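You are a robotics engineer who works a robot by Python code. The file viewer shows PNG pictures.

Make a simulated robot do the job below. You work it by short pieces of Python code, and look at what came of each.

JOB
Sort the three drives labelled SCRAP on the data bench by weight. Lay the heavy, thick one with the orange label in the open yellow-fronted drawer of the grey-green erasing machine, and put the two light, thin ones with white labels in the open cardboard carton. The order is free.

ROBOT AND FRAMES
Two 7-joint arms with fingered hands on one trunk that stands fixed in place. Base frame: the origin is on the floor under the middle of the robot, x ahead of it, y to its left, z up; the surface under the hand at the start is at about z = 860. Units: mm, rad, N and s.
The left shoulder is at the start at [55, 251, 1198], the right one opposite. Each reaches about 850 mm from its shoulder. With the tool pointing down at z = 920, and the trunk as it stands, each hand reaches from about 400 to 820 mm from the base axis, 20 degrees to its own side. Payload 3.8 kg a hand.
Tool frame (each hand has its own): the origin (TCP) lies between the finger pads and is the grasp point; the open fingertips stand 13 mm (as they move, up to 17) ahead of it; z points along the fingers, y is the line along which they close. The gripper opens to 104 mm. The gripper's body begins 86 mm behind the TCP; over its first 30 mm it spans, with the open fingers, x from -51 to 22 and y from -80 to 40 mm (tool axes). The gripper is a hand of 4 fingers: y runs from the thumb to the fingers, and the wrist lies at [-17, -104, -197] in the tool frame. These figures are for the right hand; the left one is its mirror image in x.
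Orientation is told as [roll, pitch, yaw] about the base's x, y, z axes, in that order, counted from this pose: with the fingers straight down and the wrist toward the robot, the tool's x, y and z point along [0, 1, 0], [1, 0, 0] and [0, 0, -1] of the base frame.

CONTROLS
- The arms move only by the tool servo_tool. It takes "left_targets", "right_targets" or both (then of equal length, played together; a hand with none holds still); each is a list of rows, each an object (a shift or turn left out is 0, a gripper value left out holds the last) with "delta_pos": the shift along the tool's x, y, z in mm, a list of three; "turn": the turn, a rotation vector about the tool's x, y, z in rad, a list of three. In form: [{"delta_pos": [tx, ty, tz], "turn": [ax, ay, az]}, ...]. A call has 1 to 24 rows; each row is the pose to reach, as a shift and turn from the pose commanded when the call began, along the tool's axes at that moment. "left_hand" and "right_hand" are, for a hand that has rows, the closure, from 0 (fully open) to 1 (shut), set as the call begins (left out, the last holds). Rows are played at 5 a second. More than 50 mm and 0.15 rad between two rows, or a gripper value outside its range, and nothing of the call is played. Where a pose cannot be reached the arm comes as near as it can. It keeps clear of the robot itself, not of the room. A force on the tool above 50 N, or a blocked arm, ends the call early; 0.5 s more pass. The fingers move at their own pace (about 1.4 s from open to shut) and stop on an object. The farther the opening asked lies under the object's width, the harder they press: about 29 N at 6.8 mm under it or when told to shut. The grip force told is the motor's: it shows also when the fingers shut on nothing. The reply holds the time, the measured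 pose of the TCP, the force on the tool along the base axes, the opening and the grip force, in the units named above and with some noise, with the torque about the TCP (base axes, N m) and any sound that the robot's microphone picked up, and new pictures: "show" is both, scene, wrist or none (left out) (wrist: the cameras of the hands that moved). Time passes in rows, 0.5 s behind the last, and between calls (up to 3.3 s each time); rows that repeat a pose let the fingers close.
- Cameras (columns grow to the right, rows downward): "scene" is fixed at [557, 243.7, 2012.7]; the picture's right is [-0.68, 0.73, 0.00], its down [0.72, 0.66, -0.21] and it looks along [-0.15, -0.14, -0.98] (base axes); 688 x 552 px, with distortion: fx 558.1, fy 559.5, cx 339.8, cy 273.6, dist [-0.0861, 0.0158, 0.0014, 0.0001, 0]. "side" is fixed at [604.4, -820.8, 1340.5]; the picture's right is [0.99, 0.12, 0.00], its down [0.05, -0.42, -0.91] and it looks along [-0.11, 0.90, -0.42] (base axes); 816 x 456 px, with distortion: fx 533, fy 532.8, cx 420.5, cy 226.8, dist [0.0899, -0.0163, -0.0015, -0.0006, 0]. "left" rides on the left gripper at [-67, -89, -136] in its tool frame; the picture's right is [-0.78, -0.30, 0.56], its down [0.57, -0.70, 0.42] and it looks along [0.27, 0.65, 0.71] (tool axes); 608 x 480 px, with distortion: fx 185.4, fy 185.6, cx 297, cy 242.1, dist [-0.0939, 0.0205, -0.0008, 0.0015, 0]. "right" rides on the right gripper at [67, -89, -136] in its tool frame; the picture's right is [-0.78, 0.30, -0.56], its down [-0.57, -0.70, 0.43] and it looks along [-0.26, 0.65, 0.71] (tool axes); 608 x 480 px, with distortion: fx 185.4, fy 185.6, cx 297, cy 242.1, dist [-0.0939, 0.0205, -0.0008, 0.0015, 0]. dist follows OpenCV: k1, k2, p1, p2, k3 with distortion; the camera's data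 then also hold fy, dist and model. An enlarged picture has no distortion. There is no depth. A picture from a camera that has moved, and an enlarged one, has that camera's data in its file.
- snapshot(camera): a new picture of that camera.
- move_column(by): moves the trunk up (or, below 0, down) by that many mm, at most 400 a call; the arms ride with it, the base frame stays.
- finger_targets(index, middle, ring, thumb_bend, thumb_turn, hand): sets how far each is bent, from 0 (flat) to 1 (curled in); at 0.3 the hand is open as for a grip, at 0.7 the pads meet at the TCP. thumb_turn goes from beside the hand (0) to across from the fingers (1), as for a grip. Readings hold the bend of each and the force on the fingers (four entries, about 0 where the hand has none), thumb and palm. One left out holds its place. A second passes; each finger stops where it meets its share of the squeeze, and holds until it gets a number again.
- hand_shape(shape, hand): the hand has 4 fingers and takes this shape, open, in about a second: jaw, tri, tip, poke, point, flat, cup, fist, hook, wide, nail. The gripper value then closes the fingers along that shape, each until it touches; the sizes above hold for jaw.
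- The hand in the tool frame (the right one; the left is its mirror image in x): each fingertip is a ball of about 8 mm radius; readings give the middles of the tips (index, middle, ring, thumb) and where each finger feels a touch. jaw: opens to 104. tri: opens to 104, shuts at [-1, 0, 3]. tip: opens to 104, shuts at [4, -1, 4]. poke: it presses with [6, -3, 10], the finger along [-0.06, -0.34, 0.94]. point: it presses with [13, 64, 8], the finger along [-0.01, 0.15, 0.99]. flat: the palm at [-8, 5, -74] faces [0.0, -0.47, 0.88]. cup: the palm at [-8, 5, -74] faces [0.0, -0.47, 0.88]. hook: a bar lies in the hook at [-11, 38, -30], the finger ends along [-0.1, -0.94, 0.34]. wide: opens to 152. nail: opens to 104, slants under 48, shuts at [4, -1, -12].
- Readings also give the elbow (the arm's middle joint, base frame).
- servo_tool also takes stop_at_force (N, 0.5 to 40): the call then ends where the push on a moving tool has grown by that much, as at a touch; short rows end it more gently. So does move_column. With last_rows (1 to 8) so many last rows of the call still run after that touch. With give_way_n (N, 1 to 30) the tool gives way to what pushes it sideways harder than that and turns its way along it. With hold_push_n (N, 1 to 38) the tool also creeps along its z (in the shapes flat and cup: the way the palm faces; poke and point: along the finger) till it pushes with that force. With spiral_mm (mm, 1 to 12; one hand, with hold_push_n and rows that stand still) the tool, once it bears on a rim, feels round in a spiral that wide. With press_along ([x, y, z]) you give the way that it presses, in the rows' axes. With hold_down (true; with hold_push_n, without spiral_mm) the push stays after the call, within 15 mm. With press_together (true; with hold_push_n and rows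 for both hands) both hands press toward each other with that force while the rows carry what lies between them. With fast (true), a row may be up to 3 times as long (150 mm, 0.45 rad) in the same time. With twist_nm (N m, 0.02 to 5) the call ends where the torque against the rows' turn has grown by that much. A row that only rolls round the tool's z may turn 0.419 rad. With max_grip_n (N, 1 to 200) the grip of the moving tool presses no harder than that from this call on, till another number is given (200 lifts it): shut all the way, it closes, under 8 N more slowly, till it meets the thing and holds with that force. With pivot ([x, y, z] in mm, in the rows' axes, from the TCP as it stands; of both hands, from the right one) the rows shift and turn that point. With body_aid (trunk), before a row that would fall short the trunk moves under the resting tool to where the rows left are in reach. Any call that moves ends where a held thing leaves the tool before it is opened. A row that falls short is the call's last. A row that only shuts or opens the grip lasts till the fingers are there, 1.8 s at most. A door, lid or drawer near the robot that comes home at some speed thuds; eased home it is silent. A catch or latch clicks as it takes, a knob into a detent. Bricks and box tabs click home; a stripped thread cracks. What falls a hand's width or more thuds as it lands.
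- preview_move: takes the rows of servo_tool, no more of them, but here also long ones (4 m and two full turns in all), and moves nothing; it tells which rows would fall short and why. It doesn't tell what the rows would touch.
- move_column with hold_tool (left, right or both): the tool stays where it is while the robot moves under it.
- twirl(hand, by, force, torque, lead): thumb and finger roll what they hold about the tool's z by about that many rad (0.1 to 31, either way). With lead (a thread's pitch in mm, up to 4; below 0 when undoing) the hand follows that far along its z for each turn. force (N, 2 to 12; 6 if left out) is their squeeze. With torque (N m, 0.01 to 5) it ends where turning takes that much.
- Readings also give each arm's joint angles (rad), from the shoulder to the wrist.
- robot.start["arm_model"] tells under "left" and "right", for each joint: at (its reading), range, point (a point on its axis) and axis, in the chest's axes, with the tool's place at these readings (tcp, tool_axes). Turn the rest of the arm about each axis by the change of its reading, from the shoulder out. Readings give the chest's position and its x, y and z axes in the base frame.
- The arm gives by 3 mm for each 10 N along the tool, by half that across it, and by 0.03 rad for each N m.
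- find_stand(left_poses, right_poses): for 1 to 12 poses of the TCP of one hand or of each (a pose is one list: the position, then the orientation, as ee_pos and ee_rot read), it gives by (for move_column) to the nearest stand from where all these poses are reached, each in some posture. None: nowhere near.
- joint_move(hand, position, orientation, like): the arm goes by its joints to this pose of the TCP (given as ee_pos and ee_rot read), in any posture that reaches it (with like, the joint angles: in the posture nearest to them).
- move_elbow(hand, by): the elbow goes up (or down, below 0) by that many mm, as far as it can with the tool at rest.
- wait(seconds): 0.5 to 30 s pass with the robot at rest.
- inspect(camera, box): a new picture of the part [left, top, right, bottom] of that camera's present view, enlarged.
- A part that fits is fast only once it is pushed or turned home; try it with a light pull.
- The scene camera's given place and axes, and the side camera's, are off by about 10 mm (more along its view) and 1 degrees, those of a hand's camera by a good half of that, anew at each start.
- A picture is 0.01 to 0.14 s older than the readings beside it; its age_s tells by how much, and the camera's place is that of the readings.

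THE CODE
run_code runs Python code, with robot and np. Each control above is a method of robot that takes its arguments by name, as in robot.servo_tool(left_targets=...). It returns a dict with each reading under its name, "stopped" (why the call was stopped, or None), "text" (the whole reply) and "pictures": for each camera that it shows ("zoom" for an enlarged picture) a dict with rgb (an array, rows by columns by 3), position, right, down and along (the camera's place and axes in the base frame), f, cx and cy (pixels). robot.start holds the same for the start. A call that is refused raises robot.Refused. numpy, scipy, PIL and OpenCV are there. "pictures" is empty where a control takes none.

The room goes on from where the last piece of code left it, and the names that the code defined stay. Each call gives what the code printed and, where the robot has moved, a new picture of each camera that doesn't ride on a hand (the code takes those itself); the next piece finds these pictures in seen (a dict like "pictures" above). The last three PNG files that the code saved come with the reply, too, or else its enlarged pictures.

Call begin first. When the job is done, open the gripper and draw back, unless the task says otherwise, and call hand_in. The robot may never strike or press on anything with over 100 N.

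Request:
begin()

```text
The code runs in /workdir/runs/start0.
time: 0.0
left_ee_pos: [401.0, 443.9, 1181.5]
left_ee_rot: [-0.003, 0.003, -0.001]
left_ft_force: [0.0, 0.4, -0.3]
left_wrist_torque: [0.04, 0.02, -0.01]
left_width: 103.7
left_finger_force: 0.1
left_shape: jaw
left_bend: [0.3, 0.3, 0.3, 0.3, 0.98]
left_finger forces: [0.0, 0.0, 0.0, 0.0, 0.0, 0.1]
left_fingertips: [[-11.6, 59.2, 3.0], [10.1, 59.5, 4.1], [35.8, 59.5, 0.8], [0.7, -59.8, 1.4]]
left_joint angles: [0.447, 1.504, 0.34, 2.084, 1.538, -1.642, 0.49]
left_elbow: [84.5, 573.9, 1197.9]
right_ee_pos: [531.6, -0.1, 1139.6]
right_ee_rot: [-0.001, 0.002, 0.0]
right_ft_force: [-0.5, -0.7, 0.5]
right_wrist_torque: [-0.01, -0.02, 0.04]
right_width: 103.8
right_finger_force: 0.0
right_shape: jaw
right_bend: [0.3, 0.3, 0.3, 0.3, 0.98]
right_finger forces: [0.1, 0.0, 0.0, 0.0, 0.1, 0.0]
right_fingertips: [[11.9, 59.3, 3.7], [-11.4, 60.0, 3.7], [-35.1, 58.9, 0.0], [0.4, -60.0, 0.8]]
right_joint angles: [2.025, 0.271, -1.569, 1.684, -1.854, 1.529, -1.723]
right_elbow: [351.9, -310.9, 1309.6]
trunk travel left (down, up): [-350.0, 406.0]
chest position: [39.6, 2.5, 1199.4]
chest axes: [[0.9955, -0.0003, -0.0951], [0.0002, 1.0, -0.0014], [0.0951, 0.0014, 0.9955]]
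at 0 s; pictures: scene, side
```

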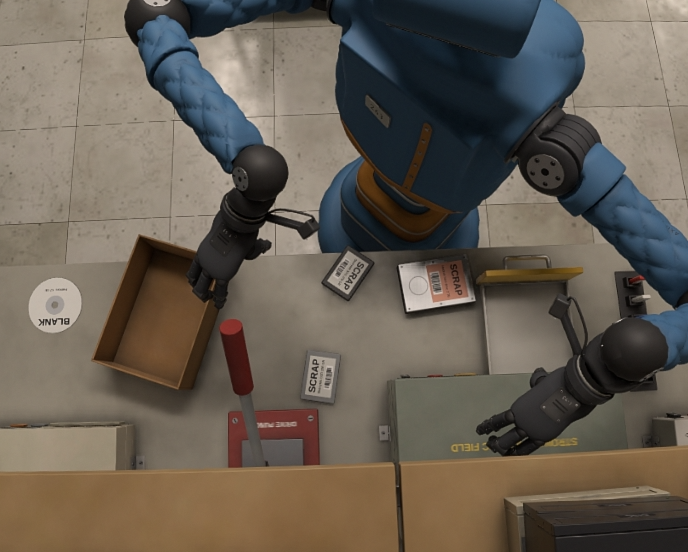

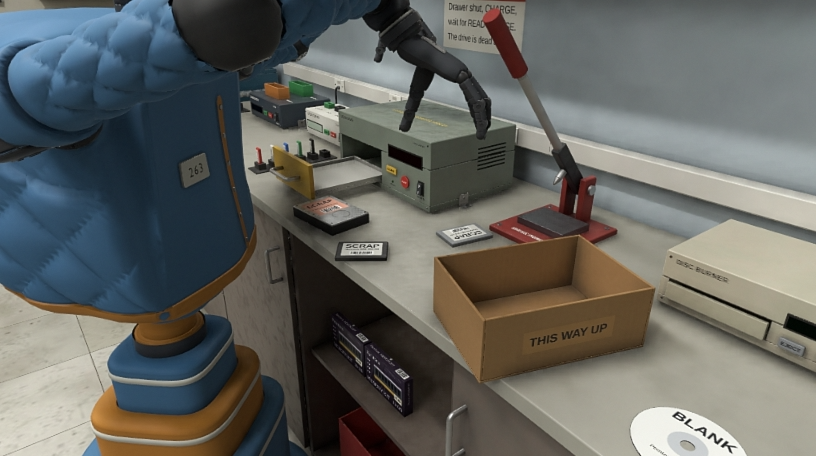

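```python
import numpy as np, cv2
from PIL import Image
print(robot.start.keys())
print(robot.start['arm_model'])
for k,v in robot.start['pictures'].items():
    print(k,{a:(b if a!='rgb' else b.shape) for a,b in v.items()})
r=robot.inspect(camera='scene',box=[290,220,490,420])
z1=r['pictures']['zoom']; print({a:(b if a!='rgb' else b.shape) for a,b in z1.items()})
Image.fromarray(z1['rgb']).save('a.png')
r=robot.inspect(camera='scene',box=[440,220,660,440])
z2=r['pictures']['zoom'];Image.fromarray(z2['rgb']).save('b.png')
r=robot.inspect(camera='side',box=[240,110,520,290])
z3=r['pictures']['zoom'];Image.fromarray(z3['rgb']).save('c.png')
```

```text
dict_keys(['stopped', 'text', 'time', 'left_ee_pos', 'left_ee_rot', 'left_ft_force', 'left_wrist_torque', 'left_width', 'left_finger_force', 'left_shape', 'left_bend', 'left_finger forces', 'left_fingertips', 'left_joint angles', 'left_elbow', 'right_ee_pos', 'right_ee_rot', 'right_ft_force', 'right_wrist_torque', 'right_width', 'right_finger_force', 'right_shape', 'right_bend', 'right_finger forces', 'right_fingertips', 'right_joint angles', 'right_elbow', 'trunk travel left (down, up)', 'chest position', 'chest axes', 'pictures', 'arm_model'])
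{'left': {'at': [0.4475, 1.50447, 0.33982, 2.08375, 1.53798, -1.64253, 0.49079], 'range': [[-1.15192, 2.96706], [-0.40143, 2.56563], [-2.56563, 2.56563], [0.03491, 2.51327], [-2.86234, 2.86234], [-2.00713, 2.00713], [-3.00197, 3.00197]], 'point': [[16.3, 179.9, 0.9], [16.3, 249.0, 1.0], [19.1, 345.5, -4.7], [46.4, 571.3, 3.2], [114.4, 552.5, 73.6], [235.7, 457.1, 204.6], [272.9, 457.2, 164.1]], 'axis': [[0.0001, -1.0, -0.0014], [0.9002, -0.0005, 0.4354], [-0.0287, -0.9979, 0.0582], [0.7096, -0.0614, -0.7019], [-0.5993, 0.4712, -0.6471], [-0.3469, -0.8814, -0.3205], [-0.6766, -0.0015, 0.7364]], 'slides': [False, False, False, False, False, False, False], 'tcp': [358.7, 440.7, 19.1], 'tool_axes': [[-0.0002, 1.0, 0.0019], [0.9953, 0.0, 0.0972], [0.0972, 0.0019, -0.9953]]}, 'right': {'at': [2.02388, 0.27088, -1.5687, 1.68407, -1.85406, 1.52821, -1.72212], 'range': [[-1.15192, 2.96706], [-0.40143, 2.56563], [-2.56563, 2.56563], [0.03491, 2.51327], [-2.86234, 2.86234], [-2.00713, 2.00713], [-3.00197, 3.00197]], 'point': [[16.3, -183.3, 0.4], [16.4, -252.3, 0.3], [100.0, -278.3, 41.3], [302.3, -310.3, 140.6], [341.9, -220.9, 160.3], [370.2, -21.1, 175.0], [407.4, -21.0, 134.5]], 'axis': [[0.0001, -1.0, -0.0014], [0.4405, 0.0013, -0.8978], [0.865, -0.2681, 0.4241], [-0.441, -0.0033, 0.8975], [0.14, 0.9875, 0.0724], [-0.7279, 0.1522, -0.6685], [0.6765, 0.0011, -0.7364]], 'slides': [False, False, False, False, False, False, False], 'tcp': [493.2, -4.0, -10.5], 'tool_axes': [[0.0003, 1.0, 0.0018], [0.9953, -0.0005, 0.0971], [0.0971, 0.0018, -0.9953]]}}
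scene {'position': array([ 557. ,  243.7, 2012.7]), 'right': array([-0.6781,  0.735 ,  0.    ]), 'down': array([ 0.7189,  0.6632, -0.2085]), 'along': array([-0.1532, -0.1414, -0.978 ]), 'f': 558.1, 'cx': 339.8, 'cy': 273.6, 'fy': 559.5, 'dist': array([-0.0861,  0.0158,  0.0014,  0.0001,  0.    ]), 'model': 'radial', 'age_s': 0.045, 'rgb': (552, 688, 3)}
right {'position': array([ 444. ,   65.9, 1276.5]), 'right': array([ 0.2969, -0.7759,  0.5566]), 'down': array([-0.7029, -0.5722, -0.4226]), 'along': array([ 0.6463, -0.2658, -0.7153]), 'f': 185.4, 'cx': 297.0, 'cy': 242.1, 'fy': 185.6, 'dist': array([-0.0939,  0.0205, -0.0008,  0.0015,  0.    ]), 'model': 'radial', 'age_s': 0.039, 'rgb': (480, 608, 3)}
left {'position': array([ 312.5,  375.6, 1318.8]), 'right': array([-0.2982, -0.7762, -0.5555]), 'down': array([-0.7011,  0.5731, -0.4244]), 'along': array([ 0.6478,  0.2629, -0.7151]), 'f': 185.4, 'cx': 297.0, 'cy': 242.1, 'fy': 185.6, 'dist': array([-0.0939,  0.0205, -0.0008,  0.0015,  0.    ]), 'model': 'radial', 'age_s': 0.03, 'rgb': (480, 608, 3)}
side {'position': array([ 604.4, -820.8, 1340.5]), 'right': array([0.9925, 0.1222, 0.    ]), 'down': array([ 0.0514, -0.4171, -0.9074]), 'along': array([-0.1109,  0.9006, -0.4202]), 'f': 533.0, 'cx': 420.5, 'cy': 226.8, 'fy': 532.8, 'dist': array([ 0.0899, -0.0163, -0.0015, -0.0006,  0.    ]), 'model': 'radial', 'age_s': 0.025, 'rgb': (456, 816, 3)}
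{'position': array([ 557. ,  243.7, 2012.7]), 'right': array([-0.6781,  0.735 ,  0.    ]), 'down': array([ 0.7189,  0.6632, -0.2085]), 'along': array([-0.1532, -0.1414, -0.978 ]), 'f': 1517.1, 'cx': 205.5, 'cy': 146.6, 'age_s': 0.045, 'rgb': (548, 688, 3)}
at 0 s; pictures: a.png, b.png, c.png
```

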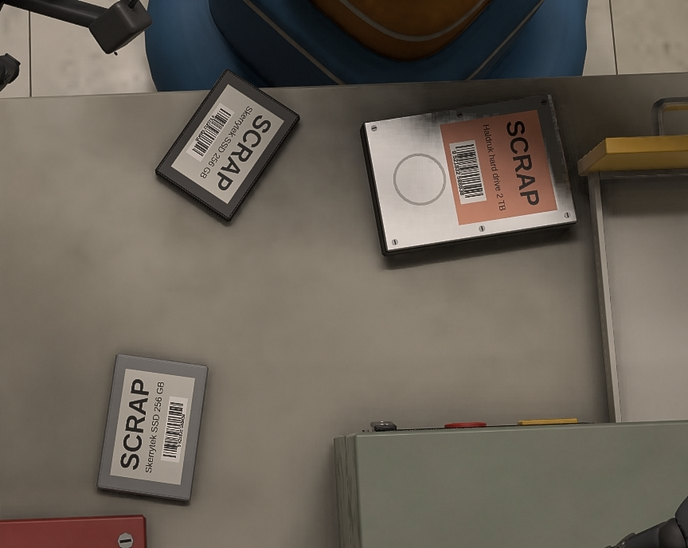

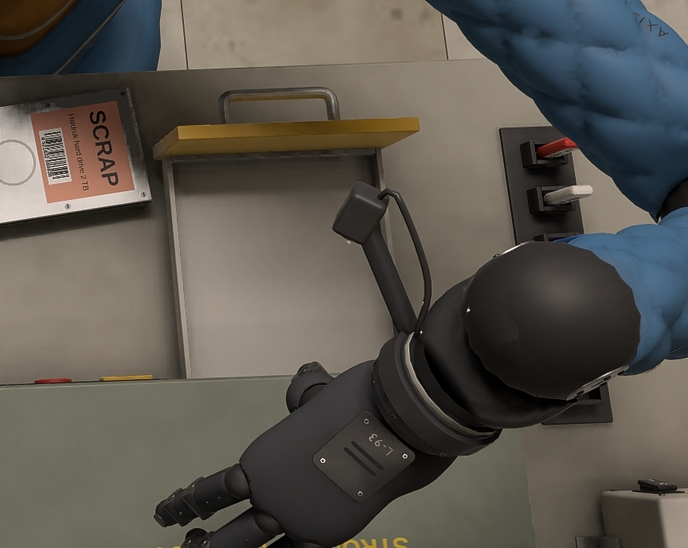

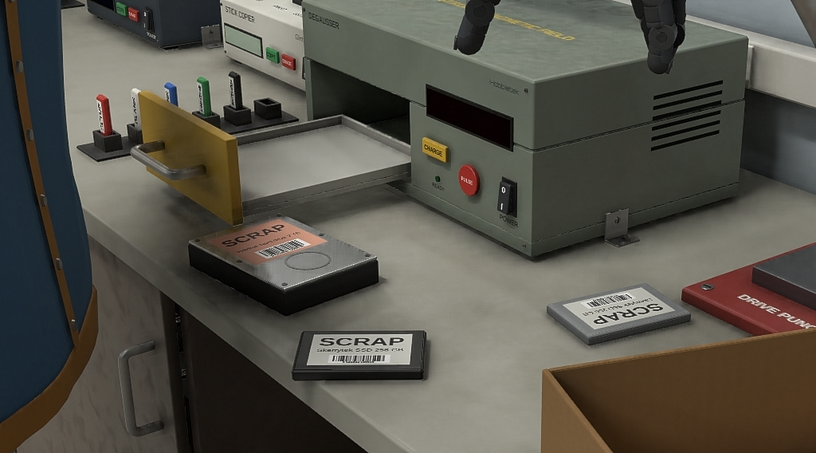

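```python
from scipy.spatial.transform import Rotation as Rot
np.set_printoptions(precision=1,suppress=True,linewidth=150)
def ray(c,u,v):
    fy=c.get('fy',c['f'])
    if 'dist' in c:
        K=np.array([[c['f'],0,c['cx']],[0,fy,c['cy']],[0,0,1.]])
        x,y=cv2.undistortPointsIter(np.array([[[u,v]]],float),K,np.array(c['dist'],float),None,None,(3,100,1e-9))[0,0]
    else: x,y=(u-c['cx'])/c['f'],(v-c['cy'])/fy
    d=x*np.array(c['right'])+y*np.array(c['down'])+np.array(c['along'])
    return np.array(c['position'],float),d/np.linalg.norm(d)
def onz(c,u,v,z):
    o,d=ray(c,u,v); return o+d*(z-o[2])/d[2]
def tri(*obs):
    A=np.zeros((3,3));b=np.zeros(3);rs=[]
    for c,u,v in obs:
        o,d=ray(c,u,v);M=np.eye(3)-np.outer(d,d);A+=M;b+=M@o;rs.append((o,M))
    p=np.linalg.solve(A,b)
    return p,[round(float(np.linalg.norm(M@(p-o))),1) for o,M in rs]
def proj(c,P):
    P=np.atleast_2d(P)-np.array(c['position'])
    Q=np.stack([P@c['right'],P@c['down'],P@c['along']],1)
    K=np.array([[c['f'],0,c['cx']],[0,c.get('fy',c['f']),c['cy']],[0,0,1.]])
    return cv2.projectPoints(Q,np.zeros(3),np.zeros(3),K,np.array(c.get('dist',[0,0,0,0,0]),float))[0][:,0]
P0=robot.start['pictures']
Image.fromarray(P0['right']['rgb']).resize((1216,960),Image.LANCZOS).save('a.png')
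Image.fromarray(P0['left']['rgb']).resize((1216,960),Image.LANCZOS).save('b.png')
print('HDD')
for a,b in [((362,116),(288,290)),((386,254),(378,259)),((578,224),(280,216)),((553,95),(188,241))]:
    print(tri((z1,*a),(z3,*b)))
print('SSD dark')
for a,b in [((226,69),(292,371)),((155,172),(428,371)),((229,219),(427,332)),((300,116),(302,331))]:
    print(tri((z1,*a),(z3,*b)))
print('SSD grey')
for a,b in [((117,353),(586,337)),((97,489),(691,314)),((190,501),(644,285)),((208,365),(546,305))]:
    print(tri((z1,*a),(z3,*b)))
print('drawer')
for a,b in [((178,126),(237,139)),((419,117),(140,92))]:
    print(tri((z2,*a),(z3,*b)))
print('carton')
for a,b in [((139,236),(434,258)),((93,360),(484,320)),((180,389),(655,288)),((226,265),(581,236))]:
    print(tri((P0['scene'],*a),(P0['side'],*b)))
print('lever',tri((P0['scene'],231,325),(P0['side'],492,13)))
```

```text
HDD
(array([291.4, 154. , 879.9]), [10.7, 10.7])
(array([353.4, 236.6, 874.2]), [6.2, 6.2])
(array([238.3, 329. , 873.4]), [7.3, 7.3])
(array([175.5, 250.6, 877.4]), [7.6, 7.6])
SSD dark
(array([326.7,  48.3, 861.9]), [6.5, 6.5])
(array([426.1,  63.1, 860.4]), [8.4, 8.4])
(array([413.9, 129.9, 859.5]), [7.9, 7.9])
(array([315.8, 116.2, 861.4]), [7.0, 7.0])
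SSD grey
(array([543.9, 136.1, 859.1]), [5.1, 5.1])
(array([627. , 193.7, 856.4]), [5.0, 5.0])
(array([586.5, 250.6, 855. ]), [5.1, 5.1])
(array([505.1, 192.9, 858.5]), [6.4, 6.4])
drawer
(array([207.8, 299. , 960.1]), [12.7, 12.7])
(array([ 67.6, 435.7, 958.6]), [9.5, 9.5])
carton
(array([ 575.8, -225.9, 1021.7]), [27.3, 27.3])
(array([ 727. , -160.1,  920.3]), [113.8, 113.8])
(array([832.1, -13.7, 868.6]), [59.8, 59.8])
(array([ 638.8,  -90.1, 1004. ]), [110.2, 110.2])
lever (array([ 597.3,   80.9, 1288.4]), [7.1, 7.1])
at 0 s; pictures: a.png, b.png
```

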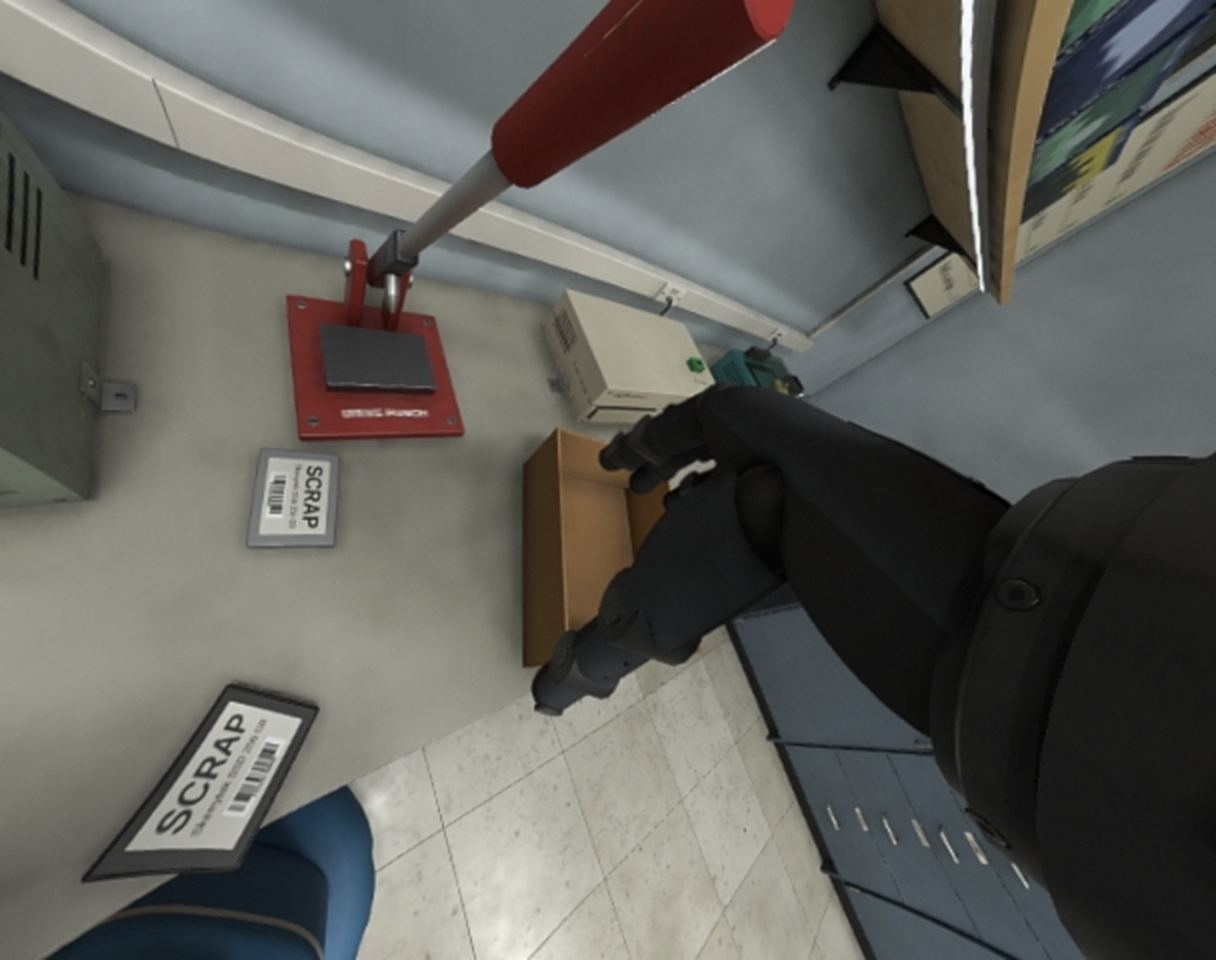

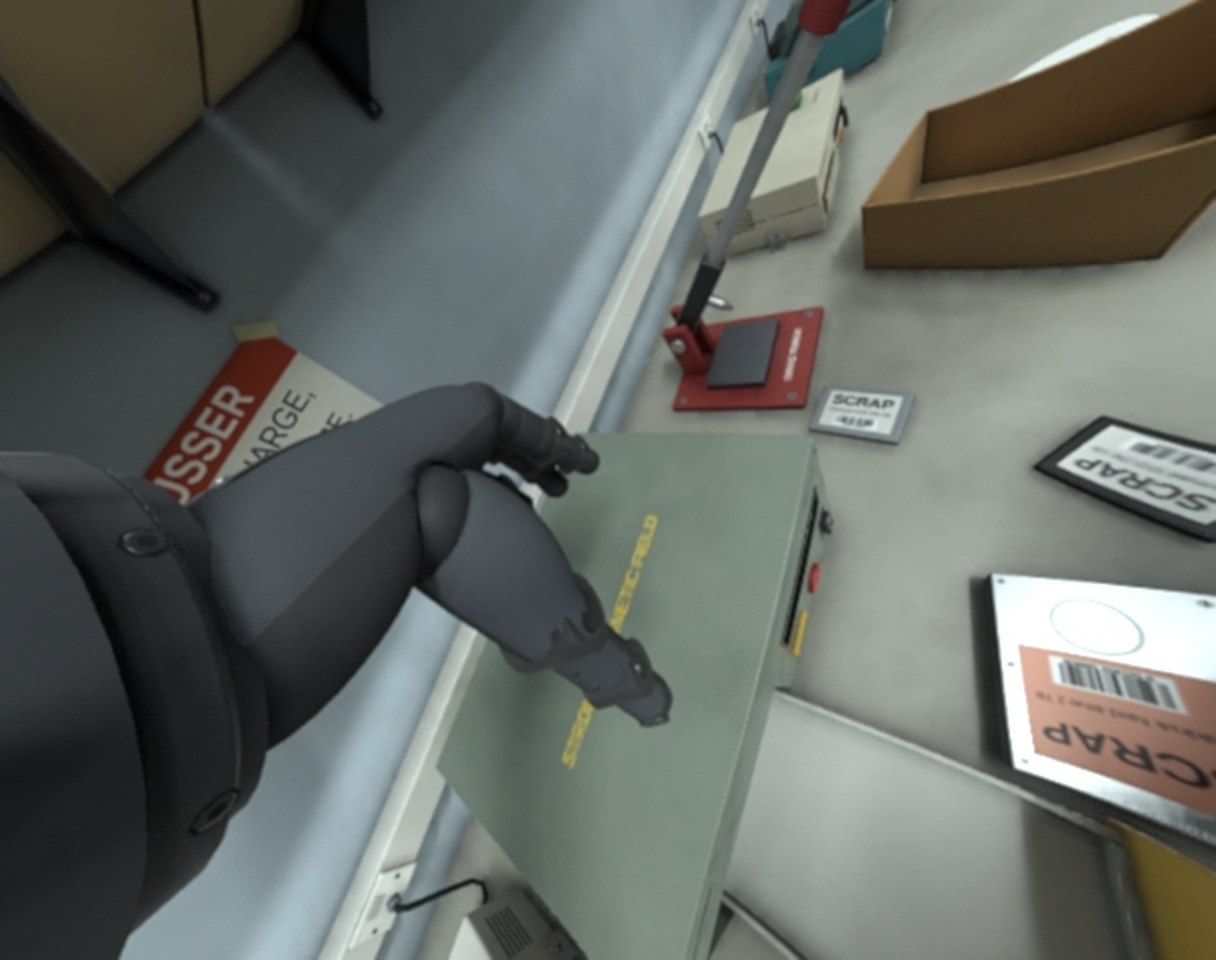

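```python
def zoom(cam,box,name=None):
    z=robot.inspect(camera=cam,box=box)['pictures']['zoom']
    if name: Image.fromarray(z['rgb']).save(name)
    return z
z4=zoom('right',[20,200,240,460],'a.png')
z5=zoom('left',[380,170,608,460],'b.png')
z6=zoom('scene',[70,210,330,470],'c.png')
for z in (z4,z5,z6): print({a:(b if a!='rgb' else b.shape) for a,b in z.items()})
```

```text
{'position': array([ 444. ,   65.9, 1276.5]), 'right': array([ 0.3, -0.8,  0.6]), 'down': array([-0.7, -0.6, -0.4]), 'along': array([ 0.6, -0.3, -0.7]), 'f': 305.8, 'cx': 594.6, 'cy': 76.6, 'age_s': 0.039, 'rgb': (480, 608, 3)}
{'position': array([ 312.5,  375.6, 1318.8]), 'right': array([-0.3, -0.8, -0.6]), 'down': array([-0.7,  0.6, -0.4]), 'along': array([ 0.6,  0.3, -0.7]), 'f': 275.6, 'cx': 71.9, 'cy': 117.4, 'age_s': 0.03, 'rgb': (480, 608, 3)}
{'position': array([ 557. ,  243.7, 2012.7]), 'right': array([-0.7,  0.7,  0. ]), 'down': array([ 0.7,  0.7, -0.2]), 'along': array([-0.2, -0.1, -1. ]), 'f': 1146.8, 'cx': 639.6, 'cy': 133.6, 'age_s': 0.045, 'rgb': (548, 688, 3)}
at 0 s; pictures: a.png, b.png, c.png
```

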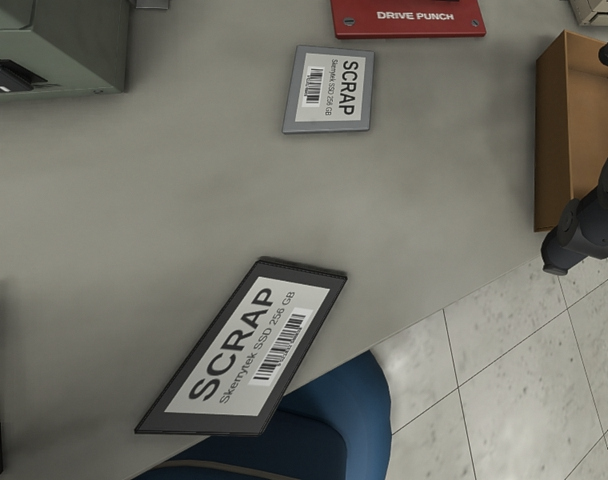

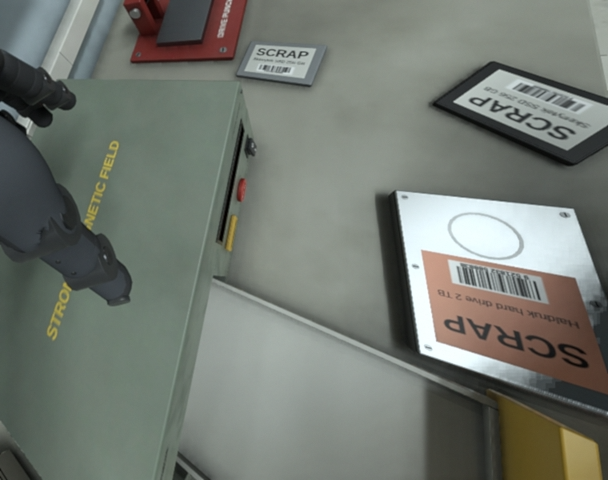

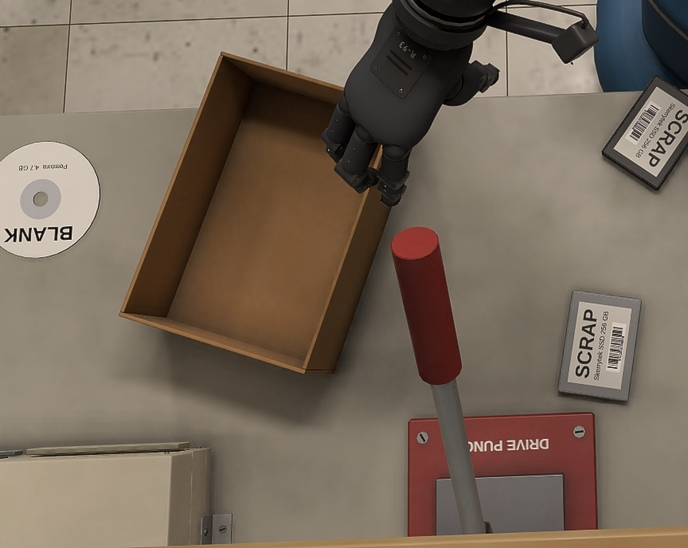

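```python
from scipy.optimize import least_squares
for z,n in ((z1,'scene'),(z2,'scene'),(z3,'side'),(z4,'right'),(z5,'left'),(z6,'scene')): z['cam']=n
for n in P0: P0[n]['cam']=n
S,Sd,Rr,Ll=P0['scene'],P0['side'],P0['right'],P0['left']
OBS={
'd_st':[(z1,300,116),(z4,135,430),(z3,302,331),(z5,572,162)],
'd_et':[(z1,229,218),(z4,261,260),(z3,427,332),(z5,433,101)],
'd_eb':[(z1,155,171),(z4,347,276),(z3,428,371),(z5,492,62)],
'd_sb':[(z1,226,69),(z4,260,433),(z3,292,371)],
'g_st':[(z1,97,487),(z4,374,51),(z3,691,314),(z5,250,40)],
'g_et':[(z1,117,353),(z4,369,129),(z3,586,337),(z5,327,45)],
'g_eb':[(z1,208,365),(z4,282,131),(z3,546,305),(z5,311,83)],
'g_sb':[(z1,190,500),(z4,297,45),(z3,644,285),(z5,236,73)],
'h_s1':[(z1,374,128),(z5,565,214),(z3,286,283)],
'h_s2':[(z1,395,242),(z5,404,196),(z3,367,257)],
'h_s3':[(z1,568,215),(z5,428,347),(z3,279,220)],
'h_s4':[(z1,545,100),(z3,196,242)],
'h_s5':[(z1,482,229),(z5,415,266)],
'c1':[(z6,222,52),(Sd,484,320)],
'c2':[(z6,120,315),(Sd,655,288),(Ll,464,56)],
'c3':[(z6,304,372),(Sd,581,236),(z4,565,31),(Ll,431,103)],
'p1':[(z6,422,437),(z4,474,22)],
'p2':[(z6,579,432),(z4,349,22),(z5,223,50),(z3,708,287)],
'lever':[(z6,415,243),(Sd,492,13),(Rr,385,3)],
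'yel1':[(z2,178,126),(z3,237,139),(z5,561,426)],
'yel2':[(z2,419,117),(z3,140,92)],
'redbtn':[(z1,465,424),(z3,467,181),(z5,244,190)],
}
CORR={n:np.zeros(6) for n in P0}
def corr(c,x=None):
    x=CORR[c['cam']] if x is None else x
    B=np.stack([c['right'],c['down'],c['along']],1)
    U,_,V=np.linalg.svd(B);B=U@V
    B2=B@Rot.from_rotvec(x[3:]).as_matrix()
    d=dict(c);d['position']=c['position']+B@x[:3];d['right'],d['down'],d['along']=B2.T
    return d
def BA(OBS,extra=None,verbose=True):
    names=list(OBS);cams=list(CORR)
    X0=np.concatenate([np.concatenate([CORR[n] for n in cams])]+[tri(*[(corr(c),u,v) for c,u,v in OBS[n]])[0] for n in names])
    def res(X):
        r=[];C={n:X[6*i:6*i+6] for i,n in enumerate(cams)};P={n:X[24+3*i:27+3*i] for i,n in enumerate(names)}
        cache={}
        for n in names:
            for c,u,v in OBS[n]:
                if id(c) not in cache: cache[id(c)]=corr(c,C[c['cam']])
                r+=list((proj(cache[id(c)],P[n])[0]-[u,v])/1.2)
        for n in cams:
            k=1 if n in('scene','side') else .55
            r+=list(C[n]/(np.array([7,7,12,.012,.012,.012])*k))
        if extra: r+=list(extra(P))
        return np.array(r)
    s=least_squares(res,X0,x_scale=np.array([1,1,1,.002,.002,.002]*4+[1]*(3*len(names))),loss='soft_l1')
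    X=s.x
    for i,n in enumerate(cams):
        CORR[n]=X[6*i:6*i+6]
        if verbose: print(n,CORR[n][:3],np.degrees(CORR[n][3:]))
    P={n:X[24+3*i:27+3*i] for i,n in enumerate(names)}
    if verbose:
        for n in names: print(n,P[n],[round(float(np.linalg.norm(proj(corr(c),P[n])[0]-[u,v])),1) for c,u,v in OBS[n]])
    return P
def ex(P):
    zs=np.array([P[k][2] for k in P if k[:2] in('d_','g_')]); r=list((zs-zs.mean())/0.7)
    zs=np.array([P[k][2] for k in P if k[:3]=='h_s']); r+=list((zs-zs.mean())/0.7)
    zs=np.array([P[k][2] for k in ('c1','c2','c3')]); r+=list((zs-zs.mean())/1)
    return r
PT=BA(OBS,ex)
for a,b in [('d_st','d_et'),('d_et','d_eb'),('g_st','g_et'),('g_et','g_eb'),('h_s1','h_s2'),('h_s2','h_s3'),('c1','c2'),('c2','c3')]:
    d=PT[b]-PT[a];print(a,b,np.linalg.norm(d).round(1),np.degrees(np.arctan2(d[1],d[0])).round(1))
```

```text
scene [-4.7 -1.4  4.5] [-0.2 -0.1 -0.2]
right [-2.2  0.7 -5.9] [-0.4  0.7 -0.1]
left [-2.2 -2.5  2.7] [-0.2 -0.2 -0.5]
side [-4.2  3.4 -2.9] [ 0.7 -0.2 -0.4]
d_st [317.5 112.7 871.6] [0.8, 0.3, 1.3, 1.6]
d_et [414.2 126.4 871.3] [2.4, 1.0, 1.2, 1.2]
d_eb [424.2  60.6 871.2] [0.5, 0.6, 5.1, 1.9]
d_sb [327.4  45.8 871.5] [1.0, 0.4, 0.3]
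g_st [624.3 190.7 871.5] [0.3, 0.4, 0.5, 0.8]
g_et [543.4 134.2 871.6] [0.7, 0.5, 2.2, 0.4]
g_eb [504.5 190.  871.8] [0.3, 0.9, 0.6, 1.3]
g_sb [584.4 246.3 871.3] [0.9, 0.2, 1.4, 1.4]
h_s1 [289.5 161.7 890. ] [0.3, 0.8, 1.7]
h_s2 [343.8 230.7 889.3] [0.3, 0.5, 0.8]
h_s3 [240.7 311.8 889. ] [0.5, 0.3, 2.1]
h_s4 [185.1 242.5 889.4] [0.1, 0.1]
h_s5 [292.1 271.7 889.4] [0.6, 0.5]
c1 [ 609.2 -256.3  959.4] [0.2, 0.3]
c2 [ 840.1 -142.8  959.2] [0.4, 0.3, 1.0]
c3 [762.9  15.7 959.7] [1.4, 1.2, 1.7, 0.3]
p1 [742.1 126.5 882.6] [0.6, 1.0]
p2 [637.4 232.3 877.7] [0.4, 0.8, 0.8, 0.6]
lever [ 595.3   80.8 1295. ] [0.5, 2.9, 0.4]
yel1 [210.8 298.1 968.4] [12.5, 0.5, 0.7]
yel2 [ 69.8 426.  971.1] [0.5, 0.6]
redbtn [412.7 352.9 919.6] [1.1, 0.7, 0.8]
d_st d_et 97.7 8.0
d_et d_eb 66.6 -81.3
g_st g_et 98.7 -145.1
g_et g_eb 68.0 124.9
h_s1 h_s2 87.9 51.8
h_s2 h_s3 131.2 141.8
c1 c2 257.3 26.2
c2 c3 176.3 116.0
at 0 s; pictures: none, as the robot has not moved
```

```python
z7=zoom('side',[265,125,405,215],'a.png');z7['cam']='side'
z8=zoom('scene',[460,245,600,385],'b.png');z8['cam']='scene'
z9=zoom('side',[400,0,680,260],'c.png');z9['cam']='side'
C=corr
def T(*obs): return tri(*[(corr(c),u,v) for c,u,v in obs])
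print('edge',[onz(C(S),u,v,861) for u,v in [(10,265),(100,263),(290,253),(480,247),(600,244)]])
print('deg top corner',T((z1,357,434),(z5,240,81)), T((z5,240,81),(Sd,431,141)))
print('deg back top',T((Ll,291,217),(Sd,515,124)))
print('shelf', T((S,8,473),(Rr,492,60)))
```

```text
edge [array([ 855.6, -465.1,  861. ]), array([ 714.8, -318.9,  861. ]), array([421.4, -33.5, 861. ]), array([136.3, 254.1, 861. ]), array([-49.1, 442.5, 861. ])]
deg top corner (array([ 479.4,  295.1, 1031.4]), [0.2, 0.2]) (array([ 478.7,  296.4, 1036.1]), [1.8, 1.8])
deg back top (array([ 660.9,  475.8, 1033.5]), [5.4, 5.4])
shelf (array([ 872.4,  -19. , 1368. ]), [47.4, 47.4])
at 0 s; pictures: a.png, b.png, c.png
```

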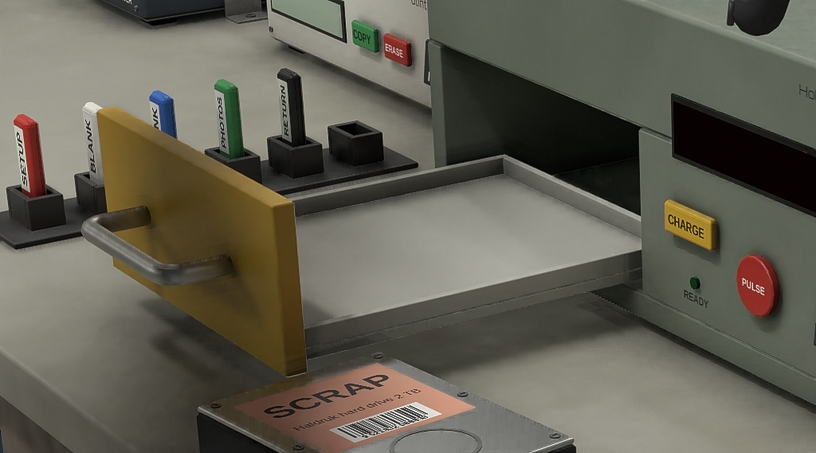

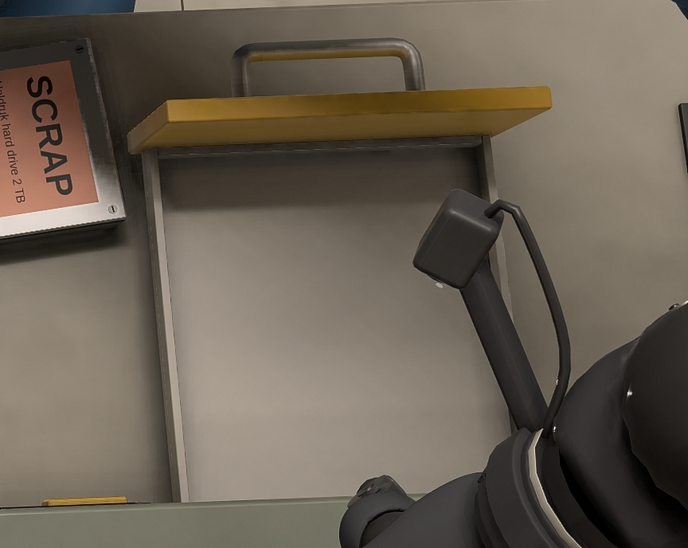

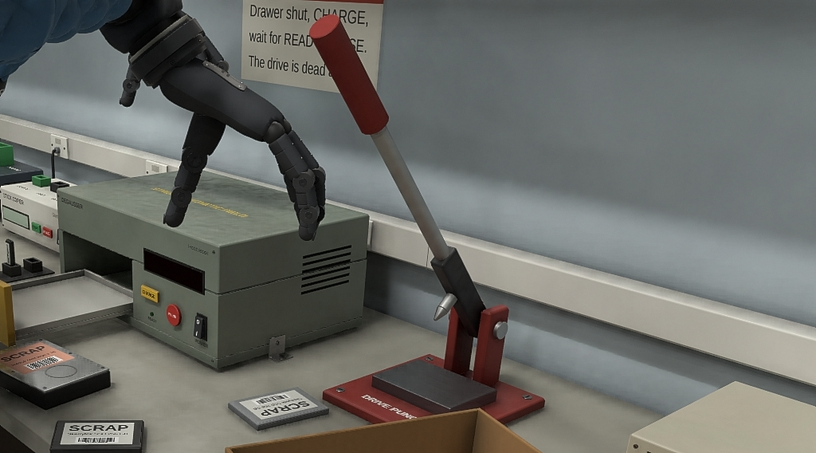

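```python
a=np.radians(45);U=np.array([np.cos(a),np.sin(a),0]);V=np.array([-np.sin(a),np.cos(a),0])
def uv(p): p=np.asarray(p);return np.array([p@U,p@V,p[2]])
def xy(u,v,z): return U*u+V*v+np.array([0,0,z])
for z in (z7,z8,z9): pass
print('plate top front L/R',uv(T((z8,168,100),(z7,274,206))[0]),uv(T((z8,551,87),(z7,97,109))[0]))
print('plate top back',uv(T((z8,168,121),(z7,294,202))[0]),uv(T((z8,551,108),(z7,116,107))[0]))
print('plate bottom',[ (uv(p),e) for p,e in [T((z8,129,153),(z7,306,372))]])
print('wall at machine',[ (uv(p),e) for p,e in [T((z5,214,280),(z7,641,247))]])
for zz in (900,910,920):
    print(zz,'scene near wall',[uv(onz(C(z8),u,v,zz)) for u,v in [(154,150),(184,500),(487,138),(510,400)]])
    print(zz,'side near wall',[uv(onz(C(z7),u,v,zz)) for u,v in [(304,328),(641,247),(504,156),(296,199),(641,217)]])
    print(zz,'left near wall',[uv(onz(C(z5),u,v,zz)) for u,v in [(214,280),(495,404),(180,458)]])
print('deg corner',uv([479,295,1033]),uv([661,476,1033]))
print('deg front top edge',[uv(onz(C(z8),u,v,1032)) for u,v in [(5,508),(340,498)]])
print('lever',uv(PT['lever']),[ (uv(p),e) for p,e in [T((z9,373,126),(Rr,256,78)),T((z9,441,257),(Rr,202,123)),T((z9,441,257),(Ll,357,131)),T((z9,373,126),(z6,441,375))]])
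for k in PT: print(k,uv(PT[k]))
R0=np.array([[0,1,0],[1,0,0],[0,0,-1.]]).T
def Rm(rpy): return Rot.from_euler('xyz',rpy).as_matrix()@R0
def fs(hand,poses):
    r=robot.find_stand(**{hand+'_poses':poses}); return r['text'] if isinstance(r,dict) else r
d=np.radians
print(fs('left',[[265,237,875,0,0,d(-128.2)]]))
print(fs('left',[[265,237,875,0,0,d(51.8)]]))
print(fs('right',[[265,237,875,0,0,d(51.8)]]))
print(fs('left',[[215,435,915,0,0,d(-45)]]))
print(fs('right',[[371,86,872,0,0,d(98)]]))
print(fs('right',[[564,190,872,0,0,d(125)]]))
print(fs('left',[[564,190,872,0,0,d(-55)]]))
print(fs('right',[[686,-120,880,0,0,d(26)]]))
```

```text
plate top front L/R [350.1  62.2 969.3] [350.1 252.4 971.1]
plate top back [360.3  61.5 969.3] [360.3 251.6 970.5]
plate bottom [(array([360.3,  62.2, 886.8]), [0.6, 0.6])]
wall at machine [(array([554.1,  70.6, 907.1]), [1.3, 1.3])]
900 scene near wall [array([362.1,  71.8, 900. ]), array([543.5,  70.6, 900. ]), array([362.3, 247.5, 900. ]), array([499.3, 242.6, 900. ])]
900 side near wall [array([370.8,  83.7, 900. ]), array([564.5,  88.6, 900. ]), array([592.5, 269.3, 900. ]), array([460.9, 266.7, 900. ]), array([592.2, 130. , 900. ])]
900 left near wall [array([556.3,  70.4, 900. ]), array([361.2,  70.3, 900. ]), array([555.2, 245.4, 900. ])]
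910 scene near wall [array([363.9,  69.1, 910. ]), array([543.6,  67.9, 910. ]), array([364.1, 243.3, 910. ]), array([499.9, 238.4, 910. ])]
910 side near wall [array([358.8,  58.8, 910. ]), array([548. ,  63.6, 910. ]), array([575.4, 240.2, 910. ]), array([446.8, 237.6, 910. ]), array([575.1, 104.1, 910. ])]
910 left near wall [array([554.7,  69.7, 910. ]), array([364.2,  69.6, 910. ]), array([553.6, 240.6, 910. ])]
920 scene near wall [array([365.8,  66.4, 920. ]), array([543.8,  65.3, 920. ]), array([365.9, 239. , 920. ]), array([500.5, 234.1, 920. ])]
920 side near wall [array([346.7,  33.9, 920. ]), array([531.5,  38.6, 920. ]), array([558.2, 211. , 920. ]), array([432.6, 208.5, 920. ]), array([558. ,  78.1, 920. ])]
920 left near wall [array([553.2,  69. , 920. ]), array([367.3,  68.9, 920. ]), array([552.1, 235.7, 920. ])]
deg corner [ 547.3 -130.1 1033. ] [ 804.  -130.8 1033. ]
deg front top edge [array([ 546.4,  -45.1, 1032. ]), array([ 547.6,  105.2, 1032. ])]
lever [ 478.1 -363.9 1295. ] [(array([ 559.7, -356. , 1202.6]), [1.0, 1.0]), (array([ 688.7, -357. , 1048.5]), [1.5, 1.5]), (array([ 683.8, -359.8, 1048.7]), [0.0, 0.0]), (array([ 557.2, -361.3, 1202.6]), [2.5, 2.5])]
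d_st [ 304.2 -144.8  871.6]
d_et [ 382.3 -203.5  871.3]
d_eb [ 342.8 -257.1  871.2]
d_sb [ 263.9 -199.1  871.5]
g_st [ 576.3 -306.6  871.5]
g_et [ 479.1 -289.3  871.6]
g_eb [ 491.1 -222.4  871.8]
g_sb [ 587.4 -239.   871.3]
h_s1 [319.  -90.4 890. ]
h_s2 [406.3 -80.  889.3]
h_s3 [390.7  50.2 889. ]
h_s4 [302.3  40.6 889.4]
h_s5 [398.7 -14.4 889.4]
c1 [ 249.5 -612.   959.4]
c2 [ 493.1 -695.   959.2]
c3 [ 550.5 -528.3  959.7]
p1 [ 614.2 -435.3  882.6]
p2 [ 615.  -286.5  877.7]
lever [ 478.1 -363.9 1295. ]
yel1 [359.8  61.7 968.4]
yel2 [350.6 251.9 971.1]
redbtn [541.3 -42.3 919.6]
by: 0.0
by: 100.0
by: 0.0
by: 0.0
by: 0.0
by: None
by: 0.0
by: -200.0
at 0 s; pictures: scene, side
```

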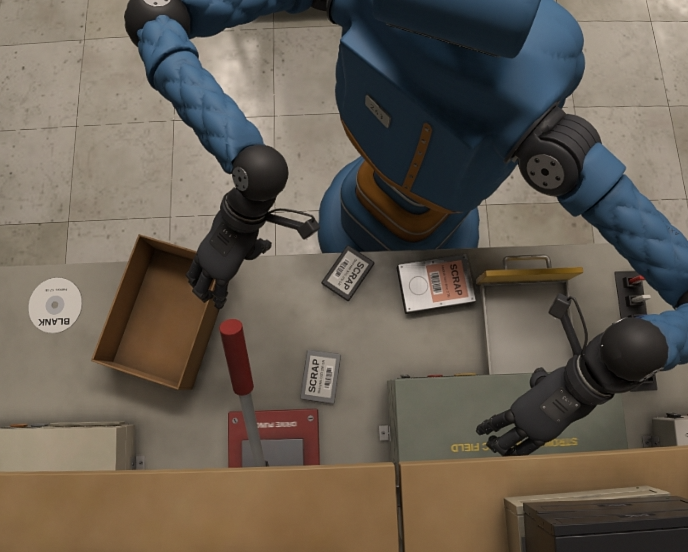

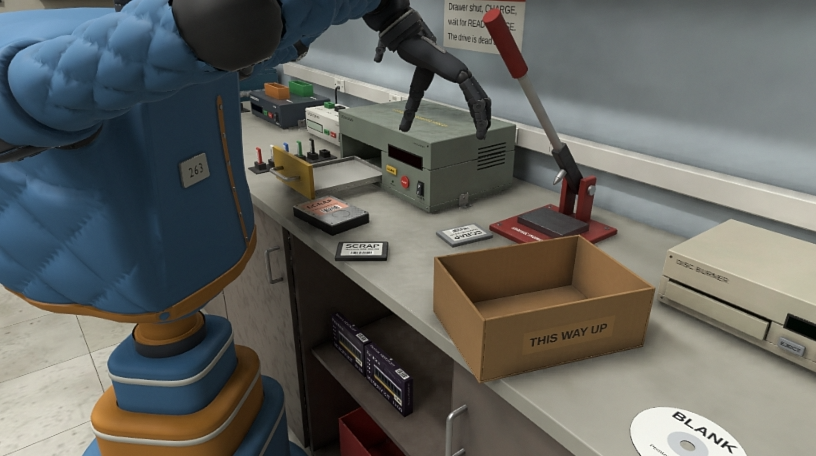

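```python
AM=robot.start['arm_model']
ST=dict(robot.start)
def chest(st=None):
    st=st or ST
    return np.array(st['chest position']),np.array(st['chest axes']).T
def fk(hand,q,ch=None):
    m=AM[hand];R=np.eye(3);t=np.zeros(3);pts=[]
    for i in range(7):
        p=np.array(m['point'][i]);ax=np.array(m['axis'][i]);ax=ax/np.linalg.norm(ax)
        pts.append(R@p+t)
        Ri=cv2.Rodrigues(ax*(q[i]-m['at'][i]))[0]
        t=t+R@(p-Ri@p);R=R@Ri
    cp,cR=ch or chest()
    return cp+cR@(R@np.array(m['tcp'])+t), cR@R@np.array(m['tool_axes']).T, np.array([cp+cR@p for p in pts])
for h in ('left','right'):
    p,R,pts=fk(h,ST[h+'_joint angles']);print(p,ST[h+'_ee_pos'],pts)
def ik(hand,p,R,q0,ch=None,w=0.0):
    rg=np.array(AM[hand]['range'])
    def f(q):
        a,b,_=fk(hand,q,ch)
        return np.concatenate([(a-p),200*Rot.from_matrix(b@R.T).as_rotvec(),w*(q-q0)])
    s=least_squares(f,np.clip(q0,rg[:,0]+.03,rg[:,1]-.03),bounds=(rg[:,0]+.02,rg[:,1]-.02),max_nfev=60)
    return s.x,np.linalg.norm(s.fun[:6])
def sols(hand,pose,n=12,ch=None):
    rg=np.array(AM[hand]['range']);out=[]
    rs=np.random.RandomState(0)
    for i in range(n):
        q0=np.array(ST[hand+'_joint angles']) if i==0 else rs.uniform(rg[:,0],rg[:,1])
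        q,e=ik(hand,np.array(pose[:3],float),Rm(pose[3:]),q0,ch,w=0.02)
        if e<2: 
            pts=fk(hand,q,ch)[2];out.append(q)
            print(i,np.array2string(q,precision=2),'elbow',pts[3],'wrist',pts[5],'margin %.2f'%min((q-rg[:,0]).min(),(rg[:,1]-q).min()))
    return out
for h,pose in [('left',[265,237,875,0,0,d(-128.2)]),('left',[211,432,915,0,0,d(-45)]),('left',[564,190,872,0,0,d(-55)]),('left',[650,-130,880,0,0,d(-64)]),('right',[371,86,872,0,0,d(98)]),('right',[686,-120,880,0,0,d(26)])]:
    print(h,pose);sols(h,pose,8)
for pose in ([650,-135,880,0,0,d(-64)],[650,-135,880,0,0,d(-30)],[640,-140,880,0,0,d(26)],[730,-100,880,0,0,d(-64)]):
    print(pose,fs('left',[pose]))
for pose in ([650,-135,880,0,0,d(26)],[730,-100,880,0,0,d(26)],[650,-135,880,0,0,d(60)],[650,-135,880,0,0,d(116)],[730,-100,880,0,0,d(116)]):
    print(pose,fs('right',[pose]))
```

```text
[ 398.7  443.  1183.5] [401.0, 443.9, 1181.5] [[  55.9  182.4 1198.5]
 [  56.   251.5 1198.5]
 [  58.2  348.  1192.4]
 [  86.3  573.8 1197.2]
 [ 160.7  555.1 1260.8]
 [ 293.9  459.8 1379.8]
 [ 327.   459.8 1336. ]]
[ 529.7   -2.  1142.5] [531.6, -0.1, 1139.6] [[  55.8 -180.8 1198.5]
 [  55.9 -249.8 1198.5]
 [ 143.  -275.8 1231.5]
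 [ 353.7 -307.7 1311.4]
 [ 395.  -218.3 1327.1]
 [ 424.7  -18.5 1338.8]
 [ 457.9  -18.5 1294.9]]
left [265, 237, 875, 0, 0, np.float64(-2.2375121010567303)]
0 [ 0.42  1.04 -0.59  2.26  1.68 -1.57 -1.3 ] elbow [ 135.6  521.9 1039.3] wrist [ 342.8  308.6 1071.6] margin 0.25
2 [ 1.63  1.21 -2.    2.26 -1.2   1.03  1.71] elbow [ 194.   543.8 1181.2] wrist [ 342.8  308.7 1071.5] margin 0.25
6 [ 0.78  1.19 -1.03  2.26  1.78 -1.34 -1.34] elbow [ 157.5  541.9 1097.9] wrist [ 342.8  308.6 1071.6] margin 0.25
left [211, 432, 915, 0, 0, np.float64(-0.7853981633974483)]
0 [-0.68  0.54  1.06  2.35  1.58 -1.6  -0.85] elbow [-116.9  439.4  999.5] wrist [ 149.1  517.7 1111.6] margin 0.17
1 [ 0.05  2.33 -1.19  2.35 -2.33 -0.47 -2.86] elbow [  75.2  503.3 1401. ] wrist [ 149.1  517.7 1111.5] margin 0.14
2 [ 1.72  2.32 -1.93  2.35 -1.3   0.93  2.19] elbow [-142.4  506.5 1177.7] wrist [ 149.   517.7 1111.5] margin 0.17
5 [-0.01  2.35 -1.17  2.35 -2.25 -0.51 -2.93] elbow [  88.8  499.5 1403.9] wrist [ 149.1  517.7 1111.5] margin 0.07
6 [-0.7   0.55  1.06  2.35  1.58 -1.57 -0.85] elbow [-120.5  442.7 1006. ] wrist [ 149.1  517.7 1111.6] margin 0.17
left [564, 190, 872, 0, 0, np.float64(-0.9599310885968813)]
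0 [ 1.06  0.76 -1.09  1.57  1.34 -0.99 -0.32] elbow [ 271.6  454.8 1068.3] wrist [ 517.9  285.1 1068.6] margin 0.94
2 [ 1.67  0.78 -1.99  1.57 -1.36  0.53  2.83] elbow [ 305.1  457.9 1188.3] wrist [ 517.9  285.2 1068.5] margin 0.17
6 [ 0.91  0.68 -0.82  1.57  1.22 -1.14 -0.37] elbow [ 262.5  436.3 1031.2] wrist [ 517.9  285.1 1068.6] margin 0.86
7 [ 0.78 -0.38  0.57  1.57 -0.01 -1.85 -1.3 ] elbow [268.8 146.4 978.4] wrist [ 517.9  285.1 1068.6] margin 0.02
left [650, -130, 880, 0, 0, np.float64(-1.117010721276371)]
right [371, 86, 872, 0, 0, np.float64(1.710422666954443)]
2 [ 1.34  0.28 -1.62  1.77 -1.75  0.88  2.89] elbow [ 357.6 -309.4 1097.3] wrist [ 402.1  -15.1 1068.6] margin 0.12
right [686, -120, 880, 0, 0, np.float64(0.4537856055185257)]
0 [ 1.49  0.4  -1.66  1.09 -1.87  0.74 -2.77] elbow [ 359.4 -346.9 1141.5] wrist [ 599.5 -180.9 1076.6] margin 0.23
1 [ 1.22  0.35 -1.11  1.09 -2.2   0.99 -2.93] elbow [ 343.2 -335.  1076.1] wrist [ 599.5 -180.9 1076.6] margin 0.07
5 [ 1.59  0.38 -1.87  1.09 -1.73  0.64 -2.73] elbow [ 364.5 -342.2 1167.1] wrist [ 599.5 -180.9 1076.6] margin 0.27
6 [ 1.07  0.24 -0.75  1.09  0.7  -1.13  0.06] elbow [ 331.  -306.6 1037.7] wrist [ 599.5 -180.8 1076.6] margin 0.64
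7 [ 0.97 -0.38  0.45  1.09 -0.22 -1.3  -0.65] elbow [ 307.4 -141.8 1025.7] wrist [ 599.5 -180.8 1076.6] margin 0.02
[650, -135, 880, 0, 0, np.float64(-1.117010721276371)] by: -300.0
[650, -135, 880, 0, 0, np.float64(-0.5235987755982988)] by: -300.0
[640, -140, 880, 0, 0, np.float64(0.4537856055185257)] by: None
[730, -100, 880, 0, 0, np.float64(-1.117010721276371)] by: None
[650, -135, 880, 0, 0, np.float64(0.4537856055185257)] by: -100.0
[730, -100, 880, 0, 0, np.float64(0.4537856055185257)] by: -300.0
[650, -135, 880, 0, 0, np.float64(1.0471975511965976)] by: -200.0
[650, -135, 880, 0, 0, np.float64(2.0245819323134224)] by: -300.0
[730, -100, 880, 0, 0, np.float64(2.0245819323134224)] by: None
at 0 s; pictures: scene, side
```

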